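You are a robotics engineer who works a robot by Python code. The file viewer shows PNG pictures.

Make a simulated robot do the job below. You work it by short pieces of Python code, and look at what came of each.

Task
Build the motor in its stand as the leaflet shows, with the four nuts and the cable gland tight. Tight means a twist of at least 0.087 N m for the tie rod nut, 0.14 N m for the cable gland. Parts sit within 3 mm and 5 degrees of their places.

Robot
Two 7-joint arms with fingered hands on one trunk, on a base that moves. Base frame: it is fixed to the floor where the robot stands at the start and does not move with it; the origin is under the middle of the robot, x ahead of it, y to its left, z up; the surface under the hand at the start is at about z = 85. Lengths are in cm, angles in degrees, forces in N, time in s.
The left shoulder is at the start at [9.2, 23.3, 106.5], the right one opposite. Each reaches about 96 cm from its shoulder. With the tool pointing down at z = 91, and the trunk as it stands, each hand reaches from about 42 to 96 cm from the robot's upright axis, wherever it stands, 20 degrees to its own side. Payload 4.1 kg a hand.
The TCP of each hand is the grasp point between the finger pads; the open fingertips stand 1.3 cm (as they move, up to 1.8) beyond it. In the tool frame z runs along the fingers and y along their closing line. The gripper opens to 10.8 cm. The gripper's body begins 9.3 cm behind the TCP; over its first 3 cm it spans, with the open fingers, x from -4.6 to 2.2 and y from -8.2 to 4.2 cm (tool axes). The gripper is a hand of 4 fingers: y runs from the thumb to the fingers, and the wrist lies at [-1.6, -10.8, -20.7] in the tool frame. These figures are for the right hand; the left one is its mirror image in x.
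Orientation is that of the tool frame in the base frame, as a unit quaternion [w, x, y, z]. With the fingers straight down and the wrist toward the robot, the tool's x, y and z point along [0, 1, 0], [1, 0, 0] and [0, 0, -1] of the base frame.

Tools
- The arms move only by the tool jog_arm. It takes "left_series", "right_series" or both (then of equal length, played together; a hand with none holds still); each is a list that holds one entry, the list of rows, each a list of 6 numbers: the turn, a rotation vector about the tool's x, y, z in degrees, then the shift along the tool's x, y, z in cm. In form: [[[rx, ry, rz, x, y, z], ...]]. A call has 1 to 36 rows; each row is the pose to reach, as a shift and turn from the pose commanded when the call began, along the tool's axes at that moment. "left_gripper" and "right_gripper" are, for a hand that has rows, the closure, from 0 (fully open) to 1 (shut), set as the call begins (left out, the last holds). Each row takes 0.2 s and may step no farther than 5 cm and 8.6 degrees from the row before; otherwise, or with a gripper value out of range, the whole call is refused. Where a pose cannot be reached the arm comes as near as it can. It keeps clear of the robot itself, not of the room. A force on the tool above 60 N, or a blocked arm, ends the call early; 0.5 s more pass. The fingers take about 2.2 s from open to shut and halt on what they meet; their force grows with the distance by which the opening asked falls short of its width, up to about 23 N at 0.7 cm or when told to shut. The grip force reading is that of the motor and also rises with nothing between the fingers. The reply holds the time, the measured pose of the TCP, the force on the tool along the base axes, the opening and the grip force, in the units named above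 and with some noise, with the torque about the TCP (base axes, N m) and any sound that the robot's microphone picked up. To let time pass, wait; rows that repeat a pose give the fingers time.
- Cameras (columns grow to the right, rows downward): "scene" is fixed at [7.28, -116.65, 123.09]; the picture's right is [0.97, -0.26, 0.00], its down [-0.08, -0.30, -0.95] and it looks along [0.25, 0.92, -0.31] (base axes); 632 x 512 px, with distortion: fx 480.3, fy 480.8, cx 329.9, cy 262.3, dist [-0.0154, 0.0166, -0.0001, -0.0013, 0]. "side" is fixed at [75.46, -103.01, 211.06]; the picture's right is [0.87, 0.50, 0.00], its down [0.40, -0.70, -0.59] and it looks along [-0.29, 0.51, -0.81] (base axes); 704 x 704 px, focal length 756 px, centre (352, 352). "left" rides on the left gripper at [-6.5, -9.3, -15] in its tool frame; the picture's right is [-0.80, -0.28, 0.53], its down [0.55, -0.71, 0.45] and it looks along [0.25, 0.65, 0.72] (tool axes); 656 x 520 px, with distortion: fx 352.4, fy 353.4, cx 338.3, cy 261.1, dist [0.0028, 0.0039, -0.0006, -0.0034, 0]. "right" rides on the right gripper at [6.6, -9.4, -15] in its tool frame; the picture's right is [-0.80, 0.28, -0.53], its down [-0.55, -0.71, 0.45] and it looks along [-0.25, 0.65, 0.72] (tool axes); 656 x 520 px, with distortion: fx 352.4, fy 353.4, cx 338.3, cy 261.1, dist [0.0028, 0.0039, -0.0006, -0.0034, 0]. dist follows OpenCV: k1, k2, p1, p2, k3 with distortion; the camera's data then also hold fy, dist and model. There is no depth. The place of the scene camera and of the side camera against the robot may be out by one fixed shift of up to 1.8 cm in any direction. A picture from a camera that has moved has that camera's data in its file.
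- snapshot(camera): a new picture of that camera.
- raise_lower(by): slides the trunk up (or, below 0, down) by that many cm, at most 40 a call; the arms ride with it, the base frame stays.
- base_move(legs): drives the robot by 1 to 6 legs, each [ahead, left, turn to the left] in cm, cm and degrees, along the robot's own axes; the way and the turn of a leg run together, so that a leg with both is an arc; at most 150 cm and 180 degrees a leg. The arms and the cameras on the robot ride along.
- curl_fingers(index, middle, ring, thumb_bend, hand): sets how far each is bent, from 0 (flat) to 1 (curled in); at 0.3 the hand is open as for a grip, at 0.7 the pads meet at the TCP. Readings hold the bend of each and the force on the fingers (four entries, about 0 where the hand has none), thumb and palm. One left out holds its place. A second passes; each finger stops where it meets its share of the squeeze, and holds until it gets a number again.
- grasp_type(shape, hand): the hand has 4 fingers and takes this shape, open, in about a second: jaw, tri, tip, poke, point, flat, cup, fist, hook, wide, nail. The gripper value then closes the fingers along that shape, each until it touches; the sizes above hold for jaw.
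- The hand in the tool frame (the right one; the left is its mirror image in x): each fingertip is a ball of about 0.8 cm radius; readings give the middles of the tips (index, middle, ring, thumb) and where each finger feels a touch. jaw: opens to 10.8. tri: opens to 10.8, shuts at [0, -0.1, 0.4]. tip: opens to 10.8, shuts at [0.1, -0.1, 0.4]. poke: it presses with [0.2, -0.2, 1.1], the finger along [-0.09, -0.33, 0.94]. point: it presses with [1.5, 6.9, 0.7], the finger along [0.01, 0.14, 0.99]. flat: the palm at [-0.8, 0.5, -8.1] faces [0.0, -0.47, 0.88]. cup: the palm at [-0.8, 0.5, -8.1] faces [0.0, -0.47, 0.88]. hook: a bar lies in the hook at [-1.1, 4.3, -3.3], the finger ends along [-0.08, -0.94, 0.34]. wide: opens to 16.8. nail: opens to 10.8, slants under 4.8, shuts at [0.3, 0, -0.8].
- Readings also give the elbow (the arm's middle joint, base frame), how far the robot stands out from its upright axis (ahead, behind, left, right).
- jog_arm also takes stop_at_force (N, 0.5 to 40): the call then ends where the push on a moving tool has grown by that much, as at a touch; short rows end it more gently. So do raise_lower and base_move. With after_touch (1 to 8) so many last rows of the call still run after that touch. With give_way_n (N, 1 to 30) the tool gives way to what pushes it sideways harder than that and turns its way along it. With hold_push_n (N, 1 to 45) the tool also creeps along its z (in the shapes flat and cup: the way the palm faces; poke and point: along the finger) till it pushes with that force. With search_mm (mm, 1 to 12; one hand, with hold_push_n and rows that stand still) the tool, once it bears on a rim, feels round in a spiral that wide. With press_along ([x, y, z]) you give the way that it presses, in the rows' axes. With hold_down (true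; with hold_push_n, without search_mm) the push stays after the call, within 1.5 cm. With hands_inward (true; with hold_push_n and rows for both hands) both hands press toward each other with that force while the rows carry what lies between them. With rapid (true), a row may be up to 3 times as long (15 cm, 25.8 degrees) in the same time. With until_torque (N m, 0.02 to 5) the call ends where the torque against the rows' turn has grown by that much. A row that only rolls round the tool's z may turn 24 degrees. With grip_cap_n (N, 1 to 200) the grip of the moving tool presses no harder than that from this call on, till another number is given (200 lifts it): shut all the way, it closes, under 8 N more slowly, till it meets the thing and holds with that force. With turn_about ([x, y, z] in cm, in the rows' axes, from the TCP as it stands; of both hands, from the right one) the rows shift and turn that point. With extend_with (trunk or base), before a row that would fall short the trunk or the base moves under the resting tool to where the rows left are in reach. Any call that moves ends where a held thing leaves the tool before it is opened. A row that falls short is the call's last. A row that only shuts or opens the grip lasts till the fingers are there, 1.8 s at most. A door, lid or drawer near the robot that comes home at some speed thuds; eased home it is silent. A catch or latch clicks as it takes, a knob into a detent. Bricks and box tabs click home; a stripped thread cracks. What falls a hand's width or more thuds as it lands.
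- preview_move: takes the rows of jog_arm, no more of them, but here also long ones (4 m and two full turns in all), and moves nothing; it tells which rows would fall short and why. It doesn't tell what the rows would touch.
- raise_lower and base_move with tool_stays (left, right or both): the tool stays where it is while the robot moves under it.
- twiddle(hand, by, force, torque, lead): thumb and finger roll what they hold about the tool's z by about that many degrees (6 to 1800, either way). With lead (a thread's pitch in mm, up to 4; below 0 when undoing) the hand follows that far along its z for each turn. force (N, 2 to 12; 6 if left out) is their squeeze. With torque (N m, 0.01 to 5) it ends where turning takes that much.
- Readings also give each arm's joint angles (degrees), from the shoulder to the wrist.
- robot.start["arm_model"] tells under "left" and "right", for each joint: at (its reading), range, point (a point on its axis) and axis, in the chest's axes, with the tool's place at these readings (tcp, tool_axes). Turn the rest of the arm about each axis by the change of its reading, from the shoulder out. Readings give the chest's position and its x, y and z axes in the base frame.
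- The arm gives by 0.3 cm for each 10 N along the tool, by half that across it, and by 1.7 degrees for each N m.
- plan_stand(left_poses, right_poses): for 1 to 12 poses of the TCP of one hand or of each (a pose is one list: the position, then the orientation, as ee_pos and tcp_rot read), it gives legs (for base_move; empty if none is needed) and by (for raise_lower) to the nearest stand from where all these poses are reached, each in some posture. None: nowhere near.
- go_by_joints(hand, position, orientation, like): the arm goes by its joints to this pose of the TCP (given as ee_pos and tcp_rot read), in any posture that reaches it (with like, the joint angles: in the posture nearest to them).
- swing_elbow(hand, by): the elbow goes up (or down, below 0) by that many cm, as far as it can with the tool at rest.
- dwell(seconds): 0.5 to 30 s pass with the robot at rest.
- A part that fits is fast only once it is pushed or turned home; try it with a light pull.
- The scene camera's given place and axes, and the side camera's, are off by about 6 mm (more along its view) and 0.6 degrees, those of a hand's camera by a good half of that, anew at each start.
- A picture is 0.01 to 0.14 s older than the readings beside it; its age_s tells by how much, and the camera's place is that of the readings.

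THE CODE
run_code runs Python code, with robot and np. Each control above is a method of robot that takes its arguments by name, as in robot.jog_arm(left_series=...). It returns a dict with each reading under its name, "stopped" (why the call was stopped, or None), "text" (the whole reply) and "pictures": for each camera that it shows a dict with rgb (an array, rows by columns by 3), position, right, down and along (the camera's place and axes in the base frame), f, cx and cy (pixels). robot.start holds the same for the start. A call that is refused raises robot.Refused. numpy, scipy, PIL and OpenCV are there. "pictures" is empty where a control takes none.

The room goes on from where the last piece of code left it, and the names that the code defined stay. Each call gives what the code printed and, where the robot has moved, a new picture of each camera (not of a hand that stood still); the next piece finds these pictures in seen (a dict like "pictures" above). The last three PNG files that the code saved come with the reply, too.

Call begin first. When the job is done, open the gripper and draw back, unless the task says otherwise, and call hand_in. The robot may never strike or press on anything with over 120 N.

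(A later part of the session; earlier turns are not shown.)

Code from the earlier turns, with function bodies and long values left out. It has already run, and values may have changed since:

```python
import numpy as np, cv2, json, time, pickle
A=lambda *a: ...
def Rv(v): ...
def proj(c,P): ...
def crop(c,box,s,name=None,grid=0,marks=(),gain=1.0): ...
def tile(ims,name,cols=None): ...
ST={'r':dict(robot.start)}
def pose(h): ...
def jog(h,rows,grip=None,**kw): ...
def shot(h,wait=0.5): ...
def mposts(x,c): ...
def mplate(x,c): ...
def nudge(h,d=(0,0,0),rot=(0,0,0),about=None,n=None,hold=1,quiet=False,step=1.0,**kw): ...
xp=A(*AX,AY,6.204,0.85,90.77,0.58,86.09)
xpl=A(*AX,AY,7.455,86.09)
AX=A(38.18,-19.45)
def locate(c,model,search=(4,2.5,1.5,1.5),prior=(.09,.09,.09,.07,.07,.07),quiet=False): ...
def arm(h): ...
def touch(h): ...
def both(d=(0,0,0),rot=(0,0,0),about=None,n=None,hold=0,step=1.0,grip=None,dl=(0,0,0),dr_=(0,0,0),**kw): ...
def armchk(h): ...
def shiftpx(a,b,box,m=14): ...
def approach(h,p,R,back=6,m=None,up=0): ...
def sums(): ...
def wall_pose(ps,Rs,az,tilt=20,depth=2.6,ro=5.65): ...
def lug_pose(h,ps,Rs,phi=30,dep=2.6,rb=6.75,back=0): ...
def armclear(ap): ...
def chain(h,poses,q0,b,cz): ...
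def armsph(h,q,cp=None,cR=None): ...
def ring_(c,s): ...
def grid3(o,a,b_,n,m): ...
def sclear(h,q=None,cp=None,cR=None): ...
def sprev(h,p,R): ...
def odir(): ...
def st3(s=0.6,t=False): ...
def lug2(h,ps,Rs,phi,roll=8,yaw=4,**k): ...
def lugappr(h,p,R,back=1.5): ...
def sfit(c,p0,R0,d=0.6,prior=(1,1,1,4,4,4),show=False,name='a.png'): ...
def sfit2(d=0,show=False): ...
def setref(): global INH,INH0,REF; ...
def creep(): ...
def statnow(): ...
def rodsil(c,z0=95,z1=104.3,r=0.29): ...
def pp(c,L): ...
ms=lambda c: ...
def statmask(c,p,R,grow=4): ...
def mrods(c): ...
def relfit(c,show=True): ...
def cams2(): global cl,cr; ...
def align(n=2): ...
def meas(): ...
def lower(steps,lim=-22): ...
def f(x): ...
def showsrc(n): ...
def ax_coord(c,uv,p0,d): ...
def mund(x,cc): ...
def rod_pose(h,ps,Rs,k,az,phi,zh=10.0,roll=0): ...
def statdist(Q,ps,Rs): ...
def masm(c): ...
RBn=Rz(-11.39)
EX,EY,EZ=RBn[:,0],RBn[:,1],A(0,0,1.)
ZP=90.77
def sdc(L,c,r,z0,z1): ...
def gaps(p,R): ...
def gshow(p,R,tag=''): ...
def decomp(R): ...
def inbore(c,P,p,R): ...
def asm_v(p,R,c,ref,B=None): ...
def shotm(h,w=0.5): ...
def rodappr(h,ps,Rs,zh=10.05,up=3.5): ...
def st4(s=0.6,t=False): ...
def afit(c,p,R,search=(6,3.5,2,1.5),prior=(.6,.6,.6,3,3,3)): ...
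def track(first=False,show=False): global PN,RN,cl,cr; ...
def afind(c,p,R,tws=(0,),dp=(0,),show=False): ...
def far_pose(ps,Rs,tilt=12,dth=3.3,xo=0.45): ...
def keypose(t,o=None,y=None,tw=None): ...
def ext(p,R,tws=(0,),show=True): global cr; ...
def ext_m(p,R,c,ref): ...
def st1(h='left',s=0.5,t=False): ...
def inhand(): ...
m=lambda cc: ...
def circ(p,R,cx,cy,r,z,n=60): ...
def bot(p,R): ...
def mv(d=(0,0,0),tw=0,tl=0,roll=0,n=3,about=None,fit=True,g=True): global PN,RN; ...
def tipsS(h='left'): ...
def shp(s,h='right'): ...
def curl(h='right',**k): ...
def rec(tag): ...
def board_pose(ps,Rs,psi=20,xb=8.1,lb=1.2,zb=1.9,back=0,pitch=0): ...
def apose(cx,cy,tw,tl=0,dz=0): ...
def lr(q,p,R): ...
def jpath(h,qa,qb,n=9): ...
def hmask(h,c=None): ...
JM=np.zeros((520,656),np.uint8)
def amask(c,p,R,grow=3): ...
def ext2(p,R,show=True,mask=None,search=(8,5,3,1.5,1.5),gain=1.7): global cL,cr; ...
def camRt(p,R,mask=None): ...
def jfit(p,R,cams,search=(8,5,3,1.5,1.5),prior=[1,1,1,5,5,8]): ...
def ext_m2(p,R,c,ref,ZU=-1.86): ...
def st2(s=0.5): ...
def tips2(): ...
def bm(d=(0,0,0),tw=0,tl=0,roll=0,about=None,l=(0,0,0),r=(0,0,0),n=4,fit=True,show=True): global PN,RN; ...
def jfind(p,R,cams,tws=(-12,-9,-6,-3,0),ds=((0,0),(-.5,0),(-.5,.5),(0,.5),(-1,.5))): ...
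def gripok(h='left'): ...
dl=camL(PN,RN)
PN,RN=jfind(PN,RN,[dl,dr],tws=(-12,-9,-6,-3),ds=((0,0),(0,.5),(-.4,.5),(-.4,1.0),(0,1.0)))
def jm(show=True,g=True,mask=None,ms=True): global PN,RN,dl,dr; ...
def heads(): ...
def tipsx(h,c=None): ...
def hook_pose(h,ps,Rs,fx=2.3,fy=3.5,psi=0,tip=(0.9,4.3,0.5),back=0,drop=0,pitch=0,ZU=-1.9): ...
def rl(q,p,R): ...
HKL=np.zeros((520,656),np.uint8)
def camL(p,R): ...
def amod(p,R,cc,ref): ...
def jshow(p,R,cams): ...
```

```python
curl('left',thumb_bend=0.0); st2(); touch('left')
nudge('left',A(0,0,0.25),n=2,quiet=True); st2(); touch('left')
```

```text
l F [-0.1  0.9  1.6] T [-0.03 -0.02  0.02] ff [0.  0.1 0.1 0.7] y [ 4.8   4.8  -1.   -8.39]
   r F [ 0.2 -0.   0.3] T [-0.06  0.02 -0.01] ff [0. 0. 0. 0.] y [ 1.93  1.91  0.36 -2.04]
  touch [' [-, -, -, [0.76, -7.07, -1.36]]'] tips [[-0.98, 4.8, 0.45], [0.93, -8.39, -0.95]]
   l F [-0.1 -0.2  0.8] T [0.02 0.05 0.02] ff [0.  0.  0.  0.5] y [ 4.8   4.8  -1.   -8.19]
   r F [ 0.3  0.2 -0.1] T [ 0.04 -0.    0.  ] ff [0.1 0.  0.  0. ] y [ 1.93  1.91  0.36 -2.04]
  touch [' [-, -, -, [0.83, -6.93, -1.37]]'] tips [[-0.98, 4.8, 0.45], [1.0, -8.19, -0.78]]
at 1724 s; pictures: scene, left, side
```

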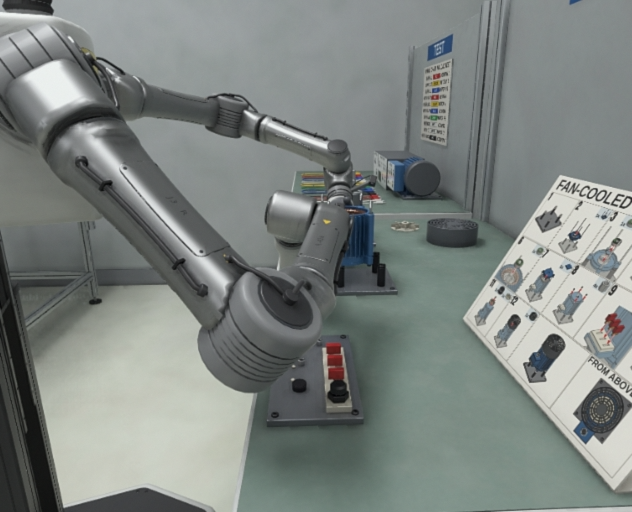

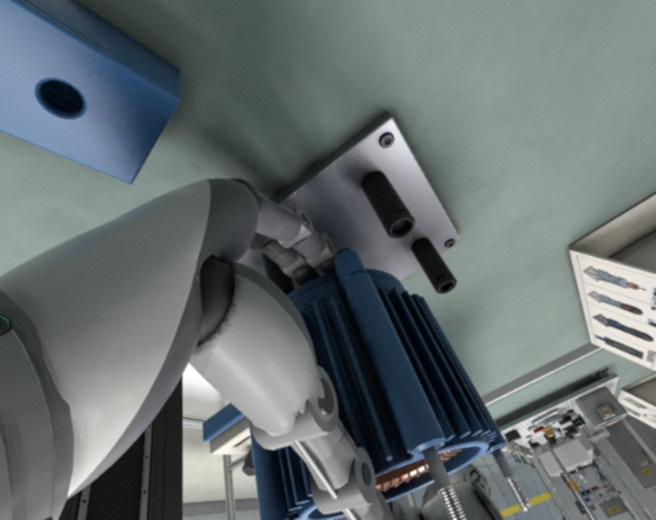

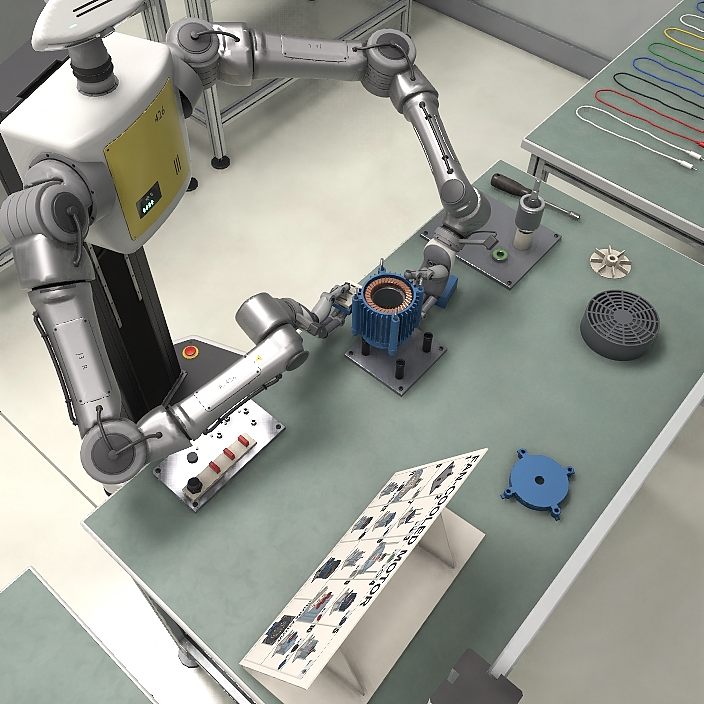

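```python
nudge('left',A(0,0,0.4),n=2,quiet=True); st2(); touch('left')
both(n=2,hold=2,dl=(0,0,0.25),dr_=(0,0,0.2)); st2(); touch('left')
both(n=2,hold=2,dl=(0,0,0.25),dr_=(0,0,0.15)); st2(); touch('left'); touch('right'); jm(mask=JM,ms=False); tipsx('left'); tipsx('right')
```

```text
l F [-0.2  0.5 -3.6] T [ 0.1  -0.03 -0.02] ff [2.1 2.1 0.  0. ] y [ 4.79  4.86 -1.   -8.23]
   r F [-0.2 -0.1  0.1] T [ 0.02  0.   -0.02] ff [0.  0.  0.1 0. ] y [ 1.93  1.91  0.36 -2.04]
  touch [' [[-0.89, 4.15, 0.41], [0.94, 4.29, 0.6], -, -]'] tips [[-0.87, 4.79, 0.45], [1.01, -8.23, -0.76]]
   l F [ 0.6 -0.5 -6.8] T [-0.07 -0.06  0.  ] ff [3.3 4.  0.  0. ] y [ 5.1   5.01 -1.   -8.14]
   r F [ 0.6  0.1 -1.8] T [0.   0.   0.01] ff [1.6 0.  0.  0. ] y [ 1.81  1.89  0.36 -2.04]
  touch [' [[-0.78, 4.49, 0.23], [1.03, 4.5, 0.27], -, -]'] tips [[-0.8, 5.1, 0.31], [1.04, -8.14, -0.73]]
   l F [  0.4  -0.  -15.4] T [ 0.14 -0.18  0.07] ff [8.3 7.5 0.  0.1] y [ 5.02  4.98 -1.   -8.14]
   r F [ 0.7 -0.  -2.8] T [0.01 0.02 0.  ] ff [1.7 0.2 0.  0.1] y [ 1.93  1.99  0.36 -2.04]
  touch [' [[-0.67, 4.5, 0.35], [1.27, 4.64, 0.46], -, -]'] tips [[-0.69, 5.02, 0.37], [1.04, -8.14, -0.73]]
  touch [' [[0.79, 1.42, 0.4], -, -, -]'] tips [[0.68, 1.93, 0.39], [-0.1, -2.04, 0.3]]
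   fit ['l', 'r'] bottom [-2.97  0.24  0.37] tilt [0.4 0.2] tw 6.5 used 383/842 med 0.47px in 0.55
   heads A(-2.45,-0.22,-0.08)|2.46 B(-2.51,0.76,-0.10)|2.62 C(-3.49,0.70,-0.04)|3.56 D(-3.44,-0.28,-0.02)|3.45  coverA 1.22 D 1.67
   tips left [[-2.75, -3.5, -2.48], [-0.86, -3.73, -2.44], [-0.27, -10.98, 3.46], [-1.14, -4.92, 10.67]] [0.39, 0.39, 1.0, 0.04]
   tips right [[8.63, -0.26, 0.1], [10.35, -0.4, -0.03], [12.29, 0.25, 1.53], [9.57, -0.28, 4.03]] [0.61, 0.61, 0.72, 0.61]
at 1730 s; pictures: scene, left, side, a.png
```

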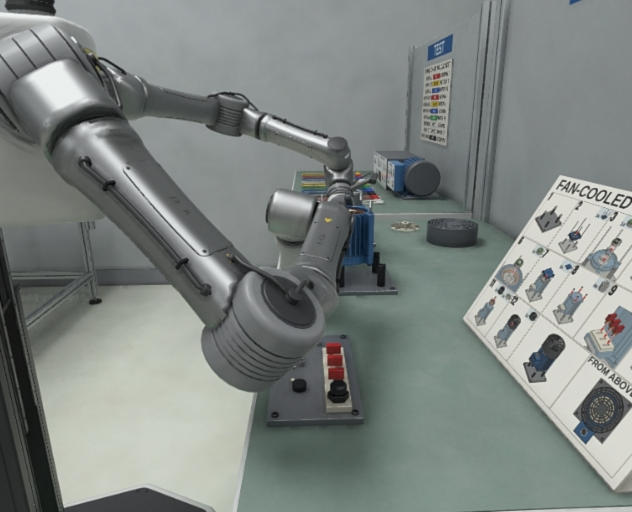

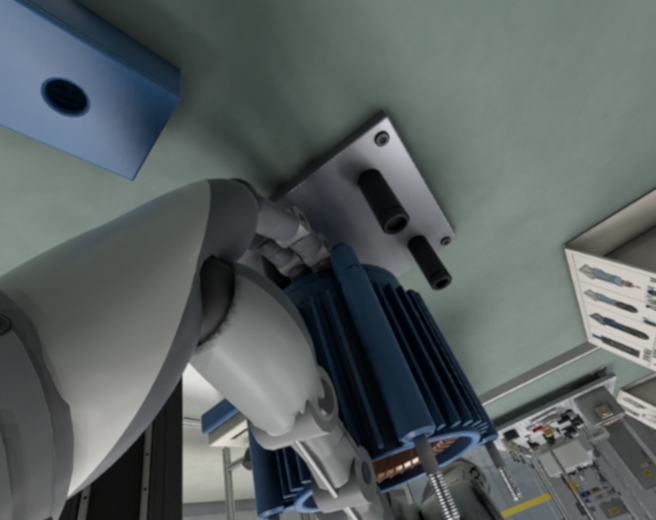

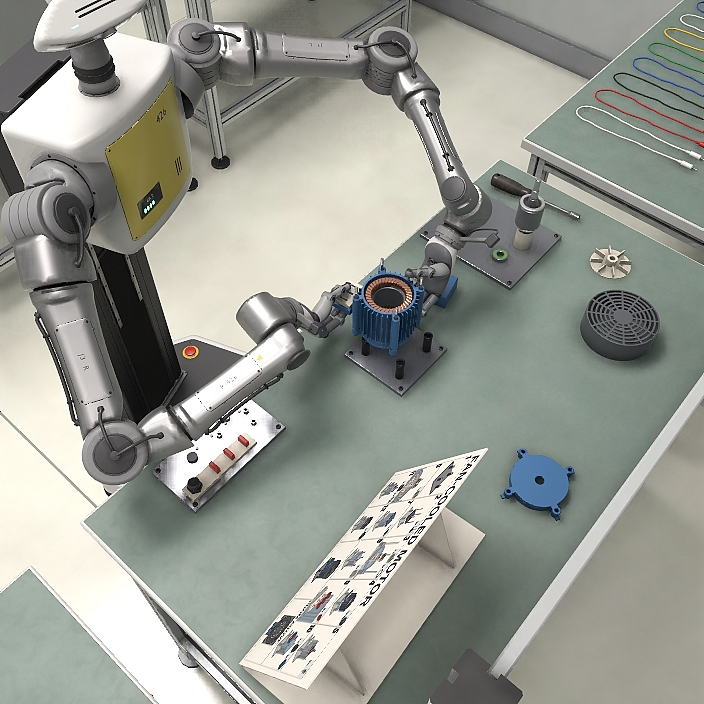

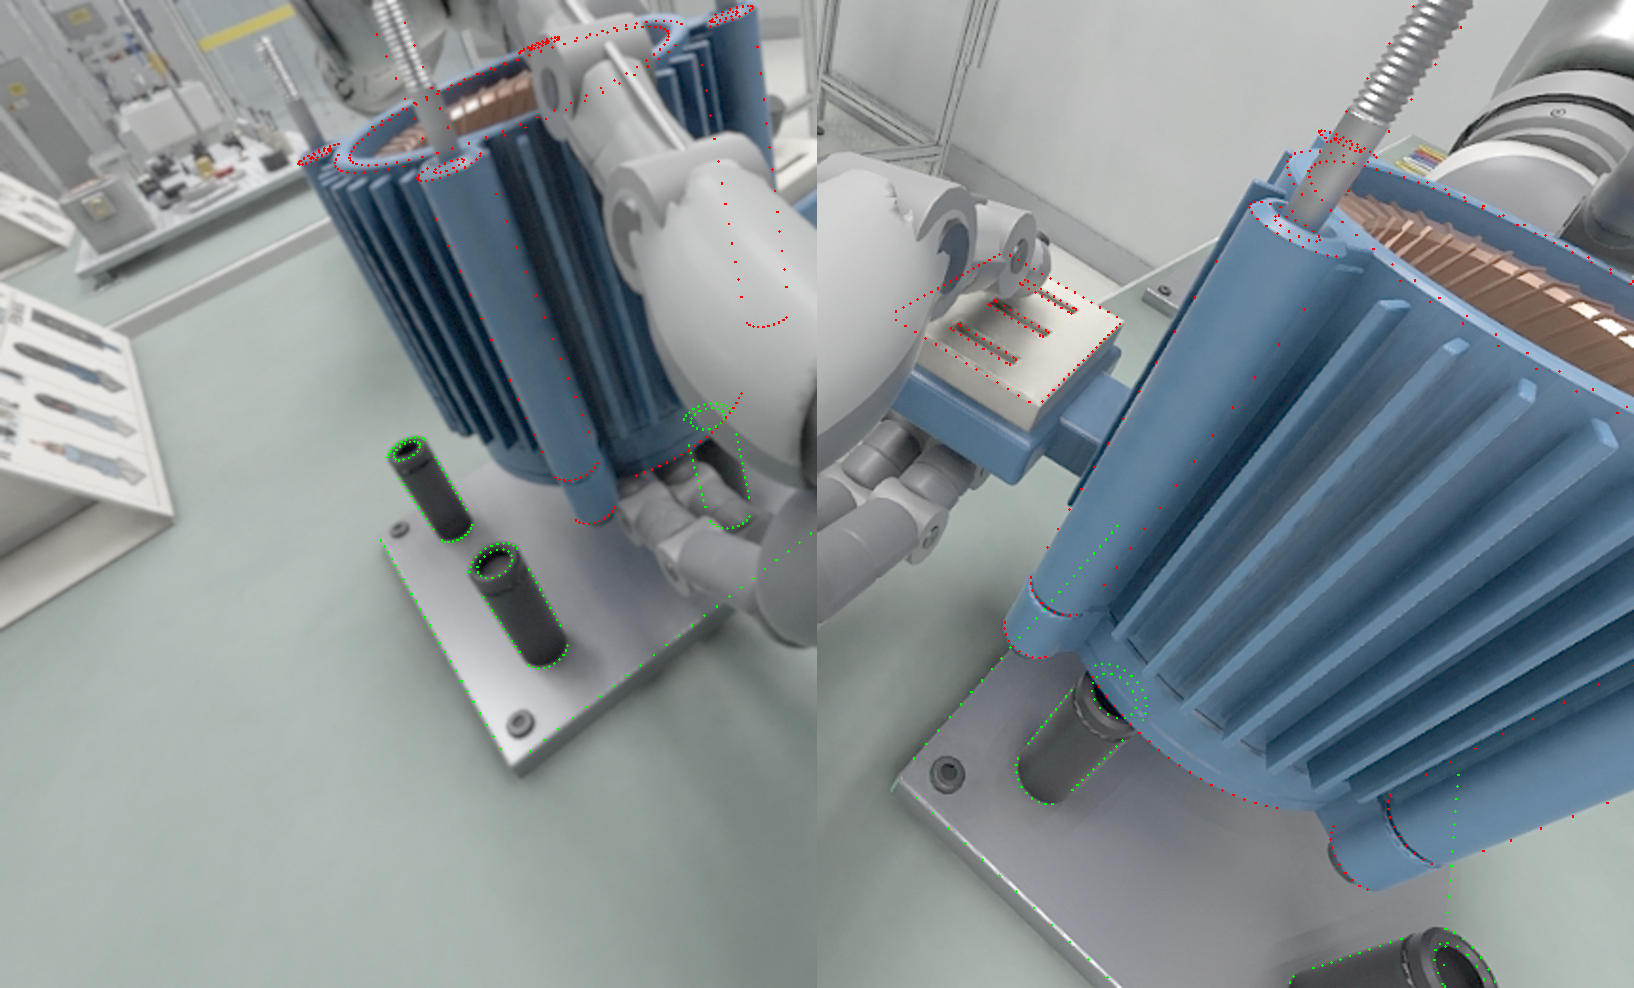

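```python
def bm(d=(0,0,0),tw=0,tl=0,roll=0,about=None,l=(0,0,0),r=(0,0,0),n=4,fit=True,show=True,ms=False):
    global PN,RN
    b=PN-RN[:,2]*1.7 if about is None else about
    rot=EZ*tw+EY*tl+EX*roll; dd=RBn@A(d)
    both(dd,rot,about=b,n=n,hold=2,dl=RBn@A(l),dr_=RBn@A(r))
    Q=Rv(rot); PN=Q@(PN-b)+b+dd; RN=Q@RN
    assert not ST['r']['stopped'], ST['r']['stopped']
    st2()
    if fit: jm(show,mask=JM,ms=ms); tipsx('left'); tipsx('right')
QAa=A(*AX,ZP+0.2)+RBn@A(-4.38,-4.5,0)
bm(roll=3,about=QAa,l=(0,0,0.05),show=False)
bm(roll=3,about=QAa)
```

```text
l F [  0.6   0.6 -14.8] T [ 0.08 -0.21  0.01] ff [7.1 8.  0.  0.1] y [ 4.78  4.74 -1.   -8.14]
   r F [-0.1 -0.2 -2.5] T [-0.01  0.01  0.04] ff [2.3 2.  0.1 0. ] y [ 2.    2.05  0.36 -2.04]
   fit ['l', 'r'] bottom [-2.95  0.13  0.74] tilt [4.7 1.3] tw 6.8 used 339/864 med 0.58px in 0.51
   heads A(-2.41,-0.31,0.01)|2.43 B(-2.47,0.74,-0.11)|2.58 C(-3.51,0.64,0.62)|3.57 D(-3.45,-0.40,0.74)|3.47  coverA 1.32 D 1.57
   tips left [[-2.56, -3.5, -2.35], [-0.65, -3.79, -2.36], [-0.21, -11.2, 3.08], [-0.92, -5.35, 10.48]] [0.4, 0.4, 1.0, 0.04]
   tips right [[8.74, -0.46, -0.23], [10.51, -0.69, -0.4], [12.44, 0.03, 1.21], [9.77, -0.55, 3.75]] [0.62, 0.61, 0.72, 0.61]
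   l F [ -1.6   0.3 -14.3] T [-0.06  0.17 -0.05] ff [6.  7.5 0.  0. ] y [ 4.92  4.87 -1.   -8.18]
   r F [ 0.6  0.1 -3. ] T [ 0.   -0.05 -0.02] ff [0.1 3.1 0.  0. ] y [ 2.69  2.28  0.24 -2.04]
   fit ['l', 'r'] bottom [-2.95  0.03  0.95] tilt [ 6.4 -1.2] tw 6.5 used 389/842 med 0.53px in 0.55
   heads A(-2.42,-0.36,-0.10)|2.45 B(-2.47,0.61,0.20)|2.54 C(-3.47,0.51,1.14)|3.51 D(-3.41,-0.47,0.84)|3.44  coverA 1.42 D 1.47
   tips left [[-3.05, -3.52, -2.41], [-1.26, -3.68, -2.31], [-0.2, -11.07, 3.48], [-1.33, -5.07, 10.72]] [0.39, 0.39, 1.0, 0.03]
   tips right [[8.73, -0.37, -0.44], [10.39, -0.88, -0.07], [12.24, -0.03, 1.94], [9.53, -0.42, 4.27]] [0.56, 0.57, 0.72, 0.61]
at 1736 s; pictures: scene, right, left, side, a.png
```

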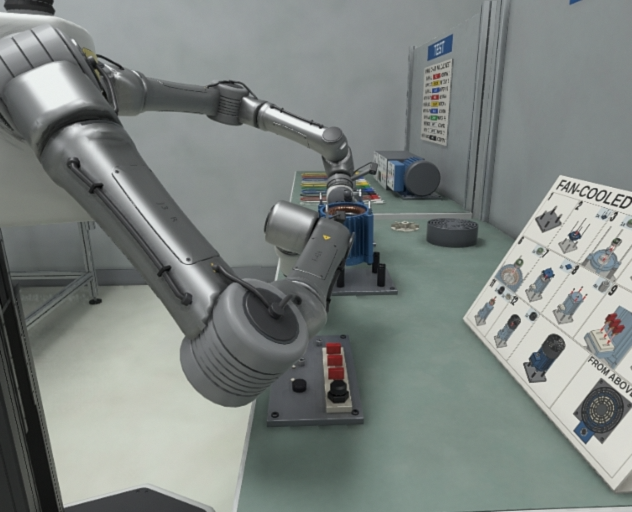

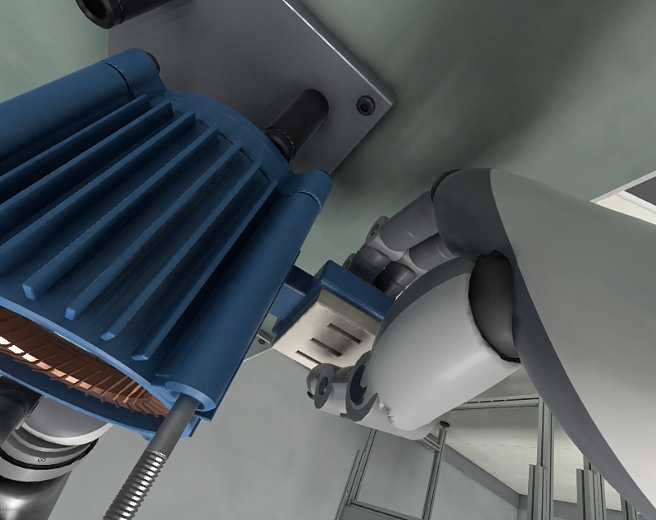

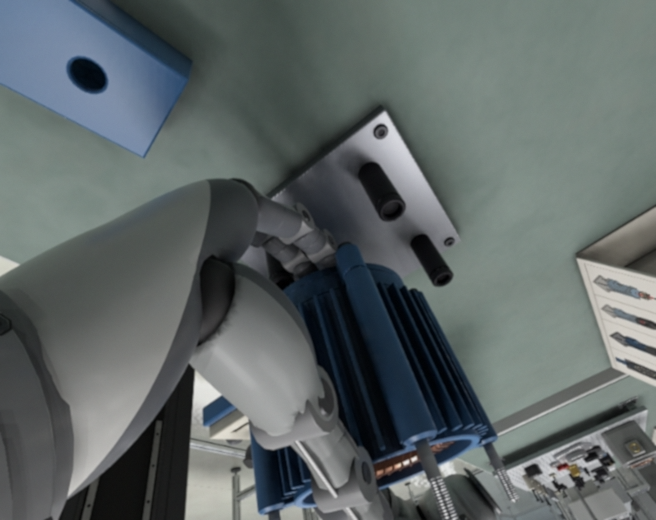

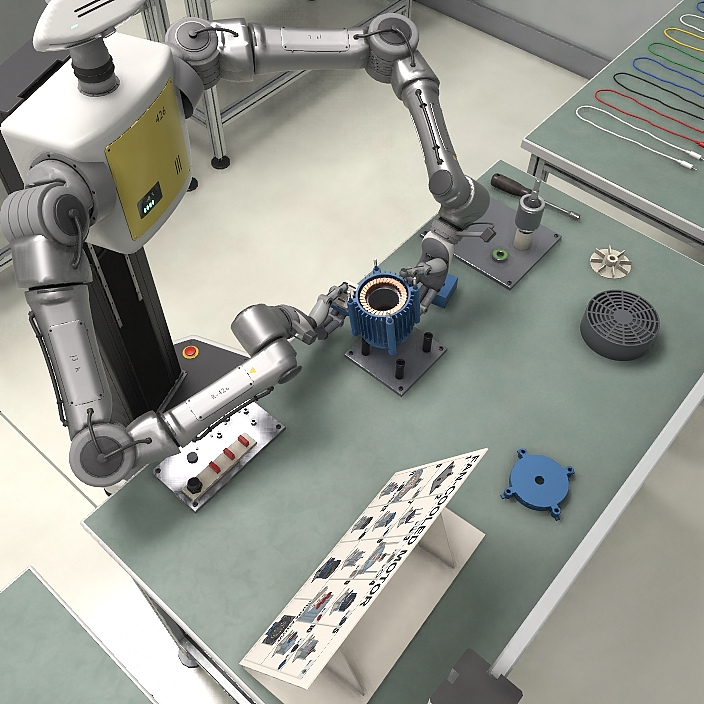

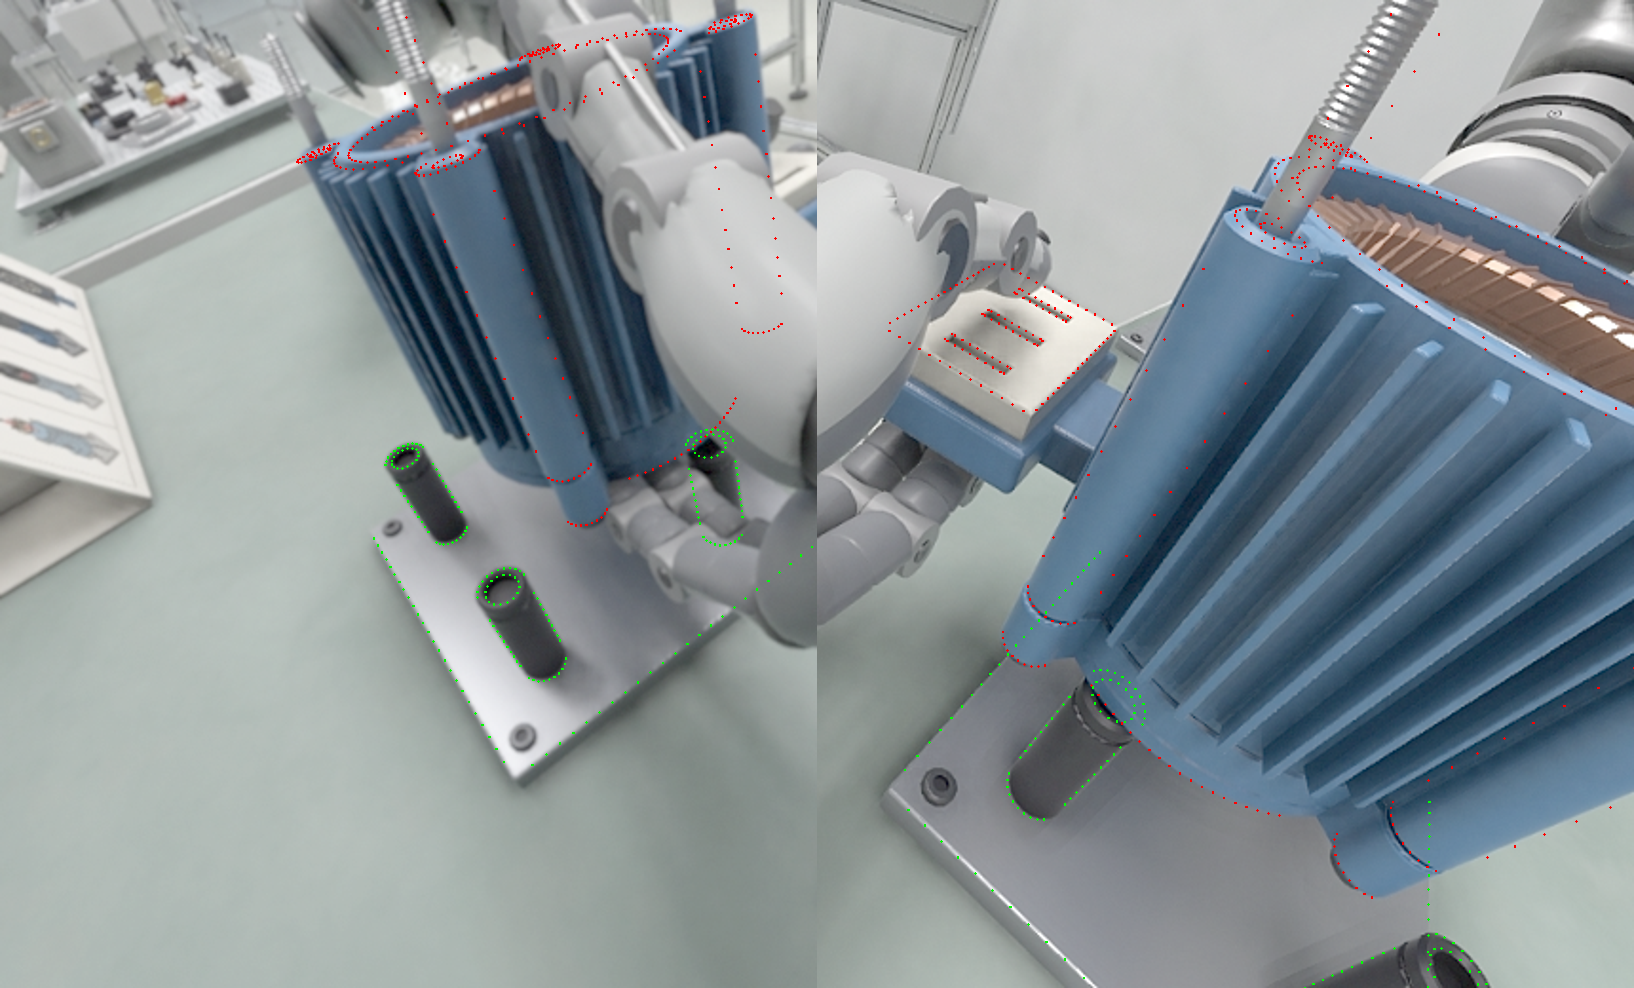

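```python
curl(thumb_bend=0.645); st2()
bm(d=(0.4,-0.04,0),tw=-2.6,tl=0.3,r=(0.05,0,0))
```

```text
l F [  1.4   1.  -13.9] T [ 0.07 -0.2   0.04] ff [6.7 7.4 0.1 0. ] y [ 4.78  4.92 -1.   -8.18]
   r F [-0.2 -0.1 -2.9] T [-0.04 -0.01  0.03] ff [0.  2.7 0.1 0.1] y [ 2.69  2.17  0.24 -1.68]
   l F [  1.1   0.2 -13.9] T [-0.02  0.05  0.04] ff [6.5 7.  0.  0.1] y [ 4.83  4.82 -1.   -8.18]
   r F [-0.5 -0.1 -2.8] T [ 0.01 -0.01  0.  ] ff [0.1 3.2 1.  0.1] y [ 2.69  2.35  0.42 -1.68]
   fit ['l', 'r'] bottom [-2.54 -0.11  1.01] tilt [ 7.1 -2.4] tw 1.9 used 402/864 med 0.53px in 0.53
   heads A(-2.36,-0.15,-0.16)|2.36 B(-2.37,0.12,0.25)|2.37 C(-2.69,0.04,1.32)|2.69 D(-2.68,-0.22,0.92)|2.69  coverA 1.40 D 1.20
   tips left [[-2.59, -3.55, -2.52], [-0.78, -3.67, -2.42], [0.06, -11.22, 3.22], [-1.45, -5.37, 10.52]] [0.4, 0.39, 1.0, 0.03]
   tips right [[8.67, -0.24, -0.4], [10.32, -0.65, -0.06], [11.97, 0.2, 1.89], [9.27, -0.4, 3.97]] [0.56, 0.57, 0.72, 0.63]
at 1741 s; pictures: scene, right, left, side, a.png
```

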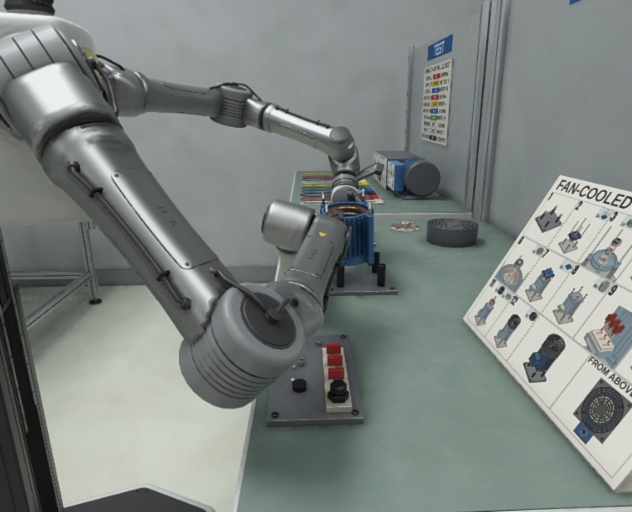

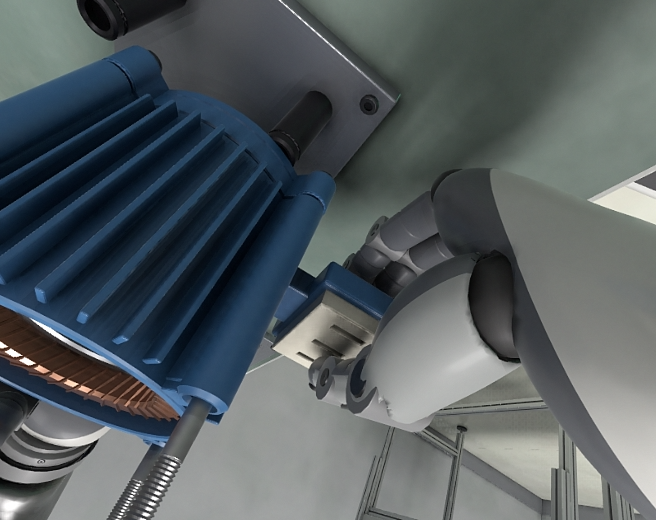

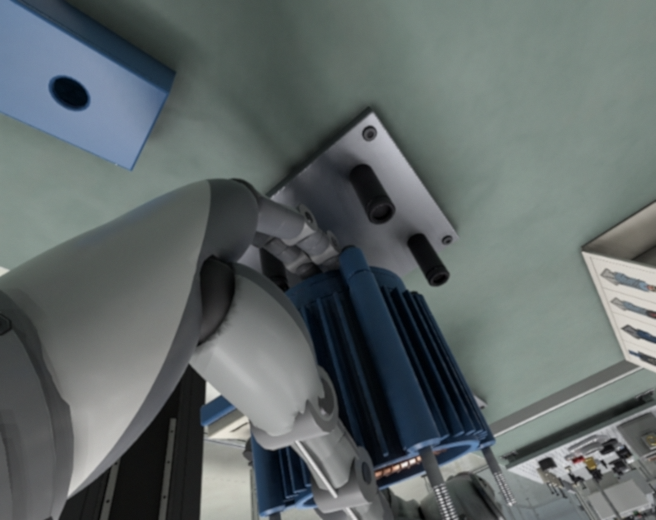

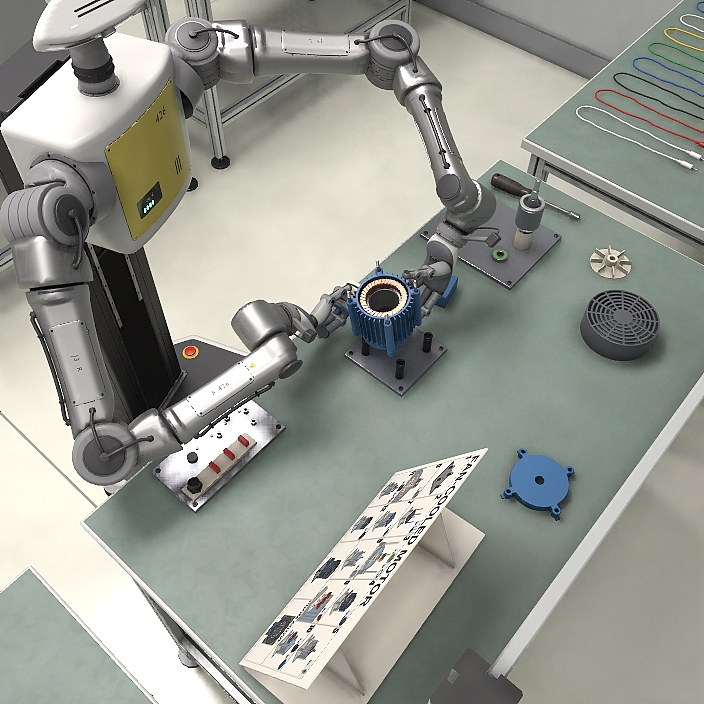

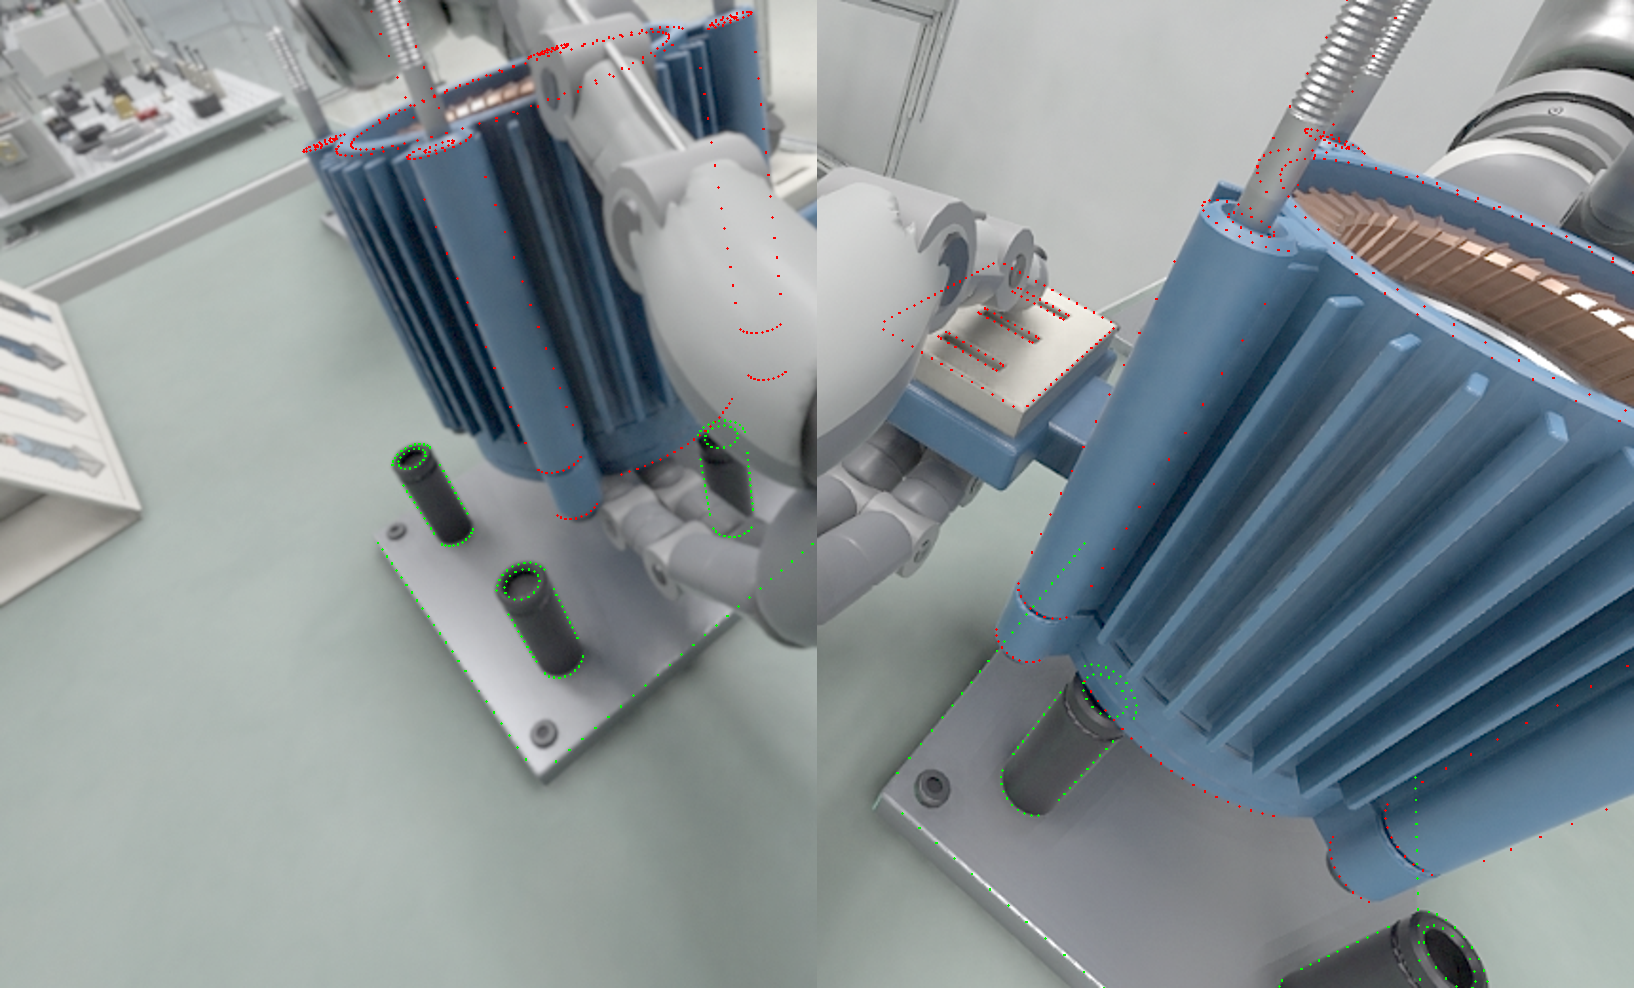

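```python
bm(d=(0.45,0.0,0),tw=-1.5,tl=0.8,r=(0.2,0,0.0),show=False)
bm(d=(0.4,0.0,0),tw=-1.5,r=(0.0,0,0.0))
```

```text
l F [ -0.4  -0.6 -13.8] T [ 0.02 -0.13  0.01] ff [7.1 6.9 0.  0.1] y [ 4.79  4.76 -1.   -8.18]
   r F [-1.  -0.2 -0.5] T [-0.03 -0.04 -0.01] ff [0.1 2.7 0.8 0.6] y [ 2.69  1.87  0.64 -1.68]
   fit ['l', 'r'] bottom [-2.22 -0.21  1.06] tilt [7.8 0.6] tw 1.0 used 368/864 med 0.66px in 0.45
   heads A(-2.15,-0.19,0.08)|2.16 B(-2.15,-0.03,0.00)|2.15 C(-2.30,-0.11,1.19)|2.30 D(-2.30,-0.27,1.27)|2.32  coverA 1.35 D 0.98
   tips left [[-2.52, -3.76, -2.41], [-0.78, -3.88, -2.36], [0.02, -11.4, 3.07], [-1.16, -5.65, 10.51]] [0.4, 0.4, 1.0, 0.03]
   tips right [[8.4, -0.33, -0.86], [10.09, -0.86, -0.11], [12.01, 0.09, 1.08], [9.17, -0.51, 3.48]] [0.56, 0.59, 0.71, 0.64]
   l F [ -1.5  -1.4 -13.5] T [-0.08  0.16  0.01] ff [7.1 5.6 0.  0. ] y [ 4.79  4.75 -1.   -8.18]
   r F [-0.8  0.8 -0.1] T [ 0.03 -0.08 -0.02] ff [0.  3.3 0.8 1.4] y [ 2.69  1.75  0.41 -1.82]
   fit ['l', 'r'] bottom [-1.8  -0.1   0.93] tilt [8.8 2. ] tw -1.4 used 419/864 med 0.53px in 0.56
   heads A(-1.93,0.11,0.01)|1.93 B(-1.94,-0.08,-0.33)|1.94 C(-1.70,-0.18,1.01)|1.71 D(-1.69,0.01,1.34)|1.69  coverA 1.05 D 0.88
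   tips left [[-2.93, -3.54, -2.44], [-1.18, -3.71, -2.45], [0.41, -11.26, 2.83], [-0.56, -5.65, 10.38]] [0.4, 0.4, 1.0, 0.03]
   tips right [[8.43, -0.26, -0.92], [10.25, -0.98, -0.13], [11.98, 0.23, 1.17], [9.38, -0.16, 3.55]] [0.56, 0.6, 0.72, 0.57]
at 1746 s; pictures: scene, right, left, side, a.png
```

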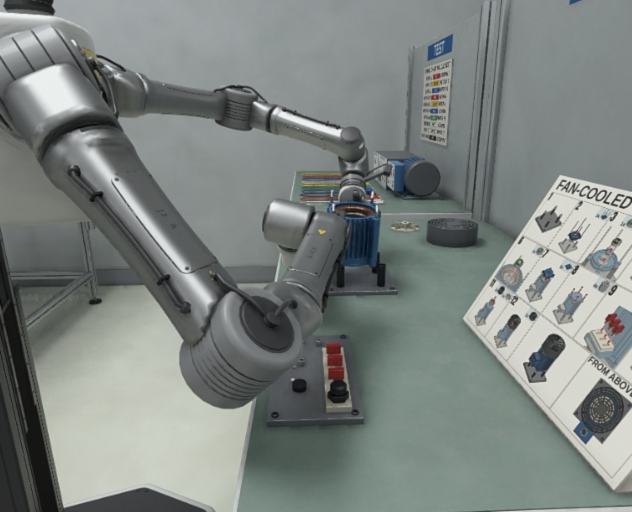

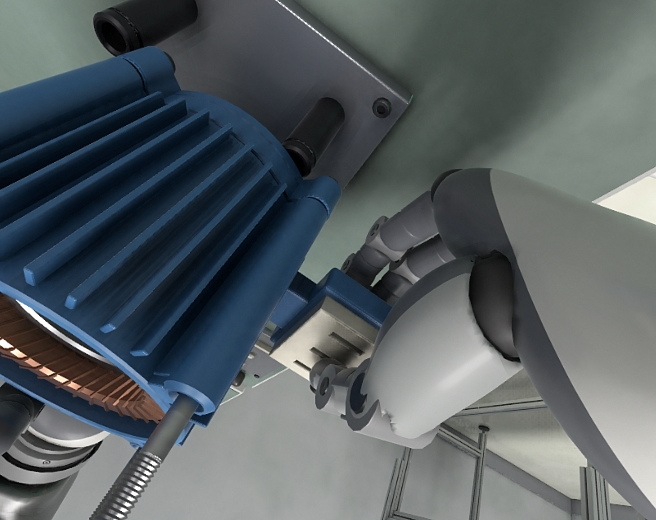

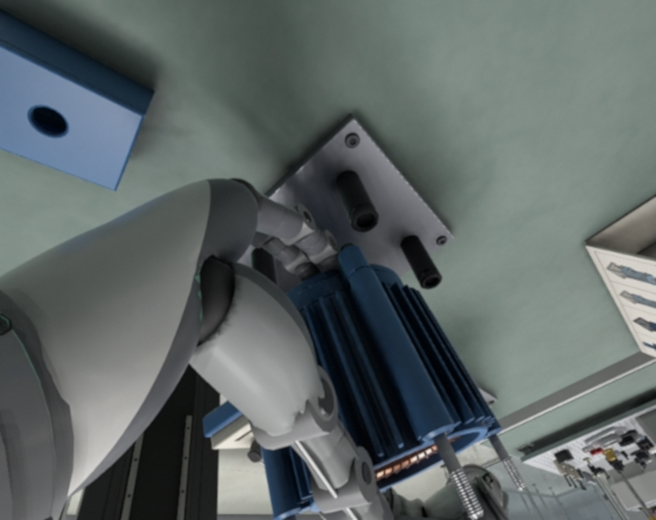

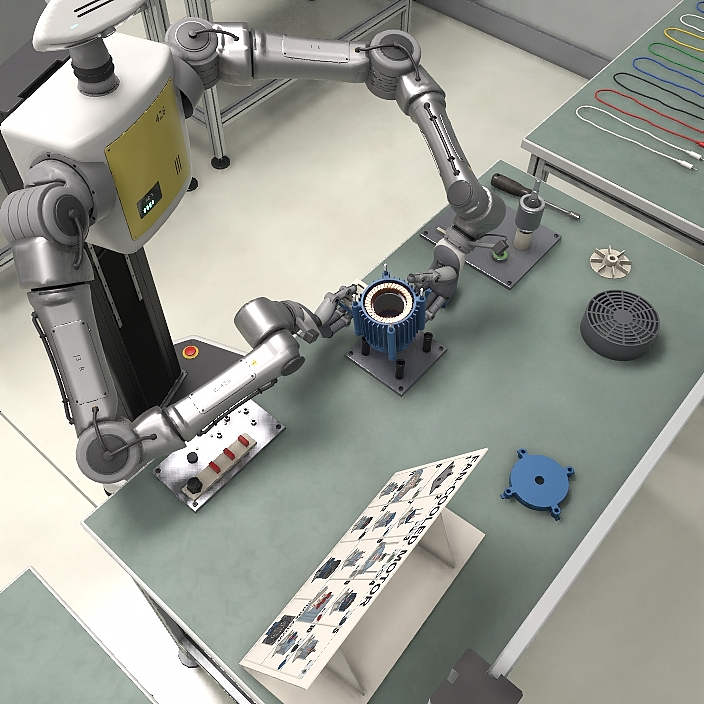

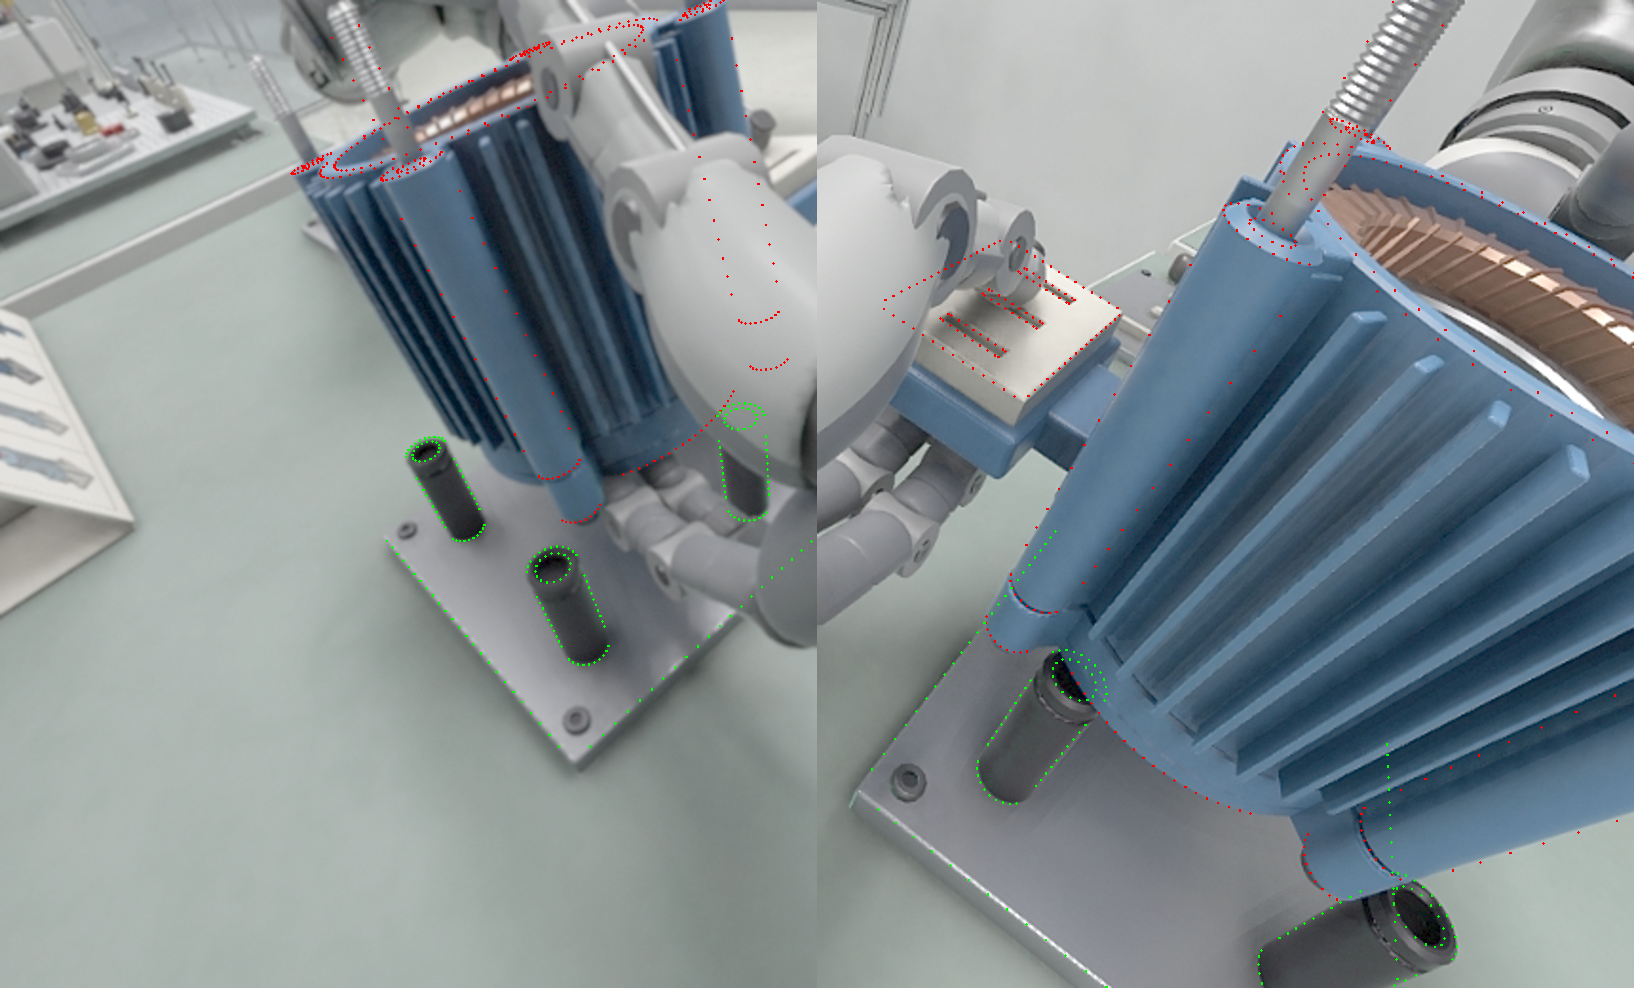

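```python
jog('right',[[0]*6],grip_cap_n=200)
bm(l=(0,0,-0.2),r=(0,0,-0.6),n=3)
```

```text
l F [  1.4   0.5 -14.5] T [ 0.   -0.26 -0.01] ff [7.8 7.9 0.  0. ] y [ 5.    4.97 -1.   -8.18]
   r F [-2.5 -0.3  0.2] T [-0.05 -0.    0.01] ff [0.1 3.3 2.6 2.4] y [ 2.69  1.66  0.29 -2.01]
   fit ['l', 'r'] bottom [-1.87 -0.16  0.71] tilt [5.3 0.2] tw 0.1 used 389/842 med 0.52px in 0.58
   heads A(-1.87,-0.11,-0.11)|1.87 B(-1.87,-0.09,-0.14)|1.87 C(-1.88,-0.13,0.67)|1.88 D(-1.88,-0.14,0.70)|1.89  coverA 1.14 D 0.86
   tips left [[-2.64, -3.73, -2.48], [-0.84, -3.92, -2.44], [-0.36, -11.1, 3.56], [-1.37, -5.0, 10.71]] [0.39, 0.38, 1.0, 0.03]
   tips right [[8.41, -0.27, -1.07], [10.17, -0.92, -0.09], [11.93, 0.29, 1.21], [9.32, -0.04, 3.6]] [0.56, 0.61, 0.72, 0.58]
at 1749 s; pictures: scene, right, left, side, a.png
```

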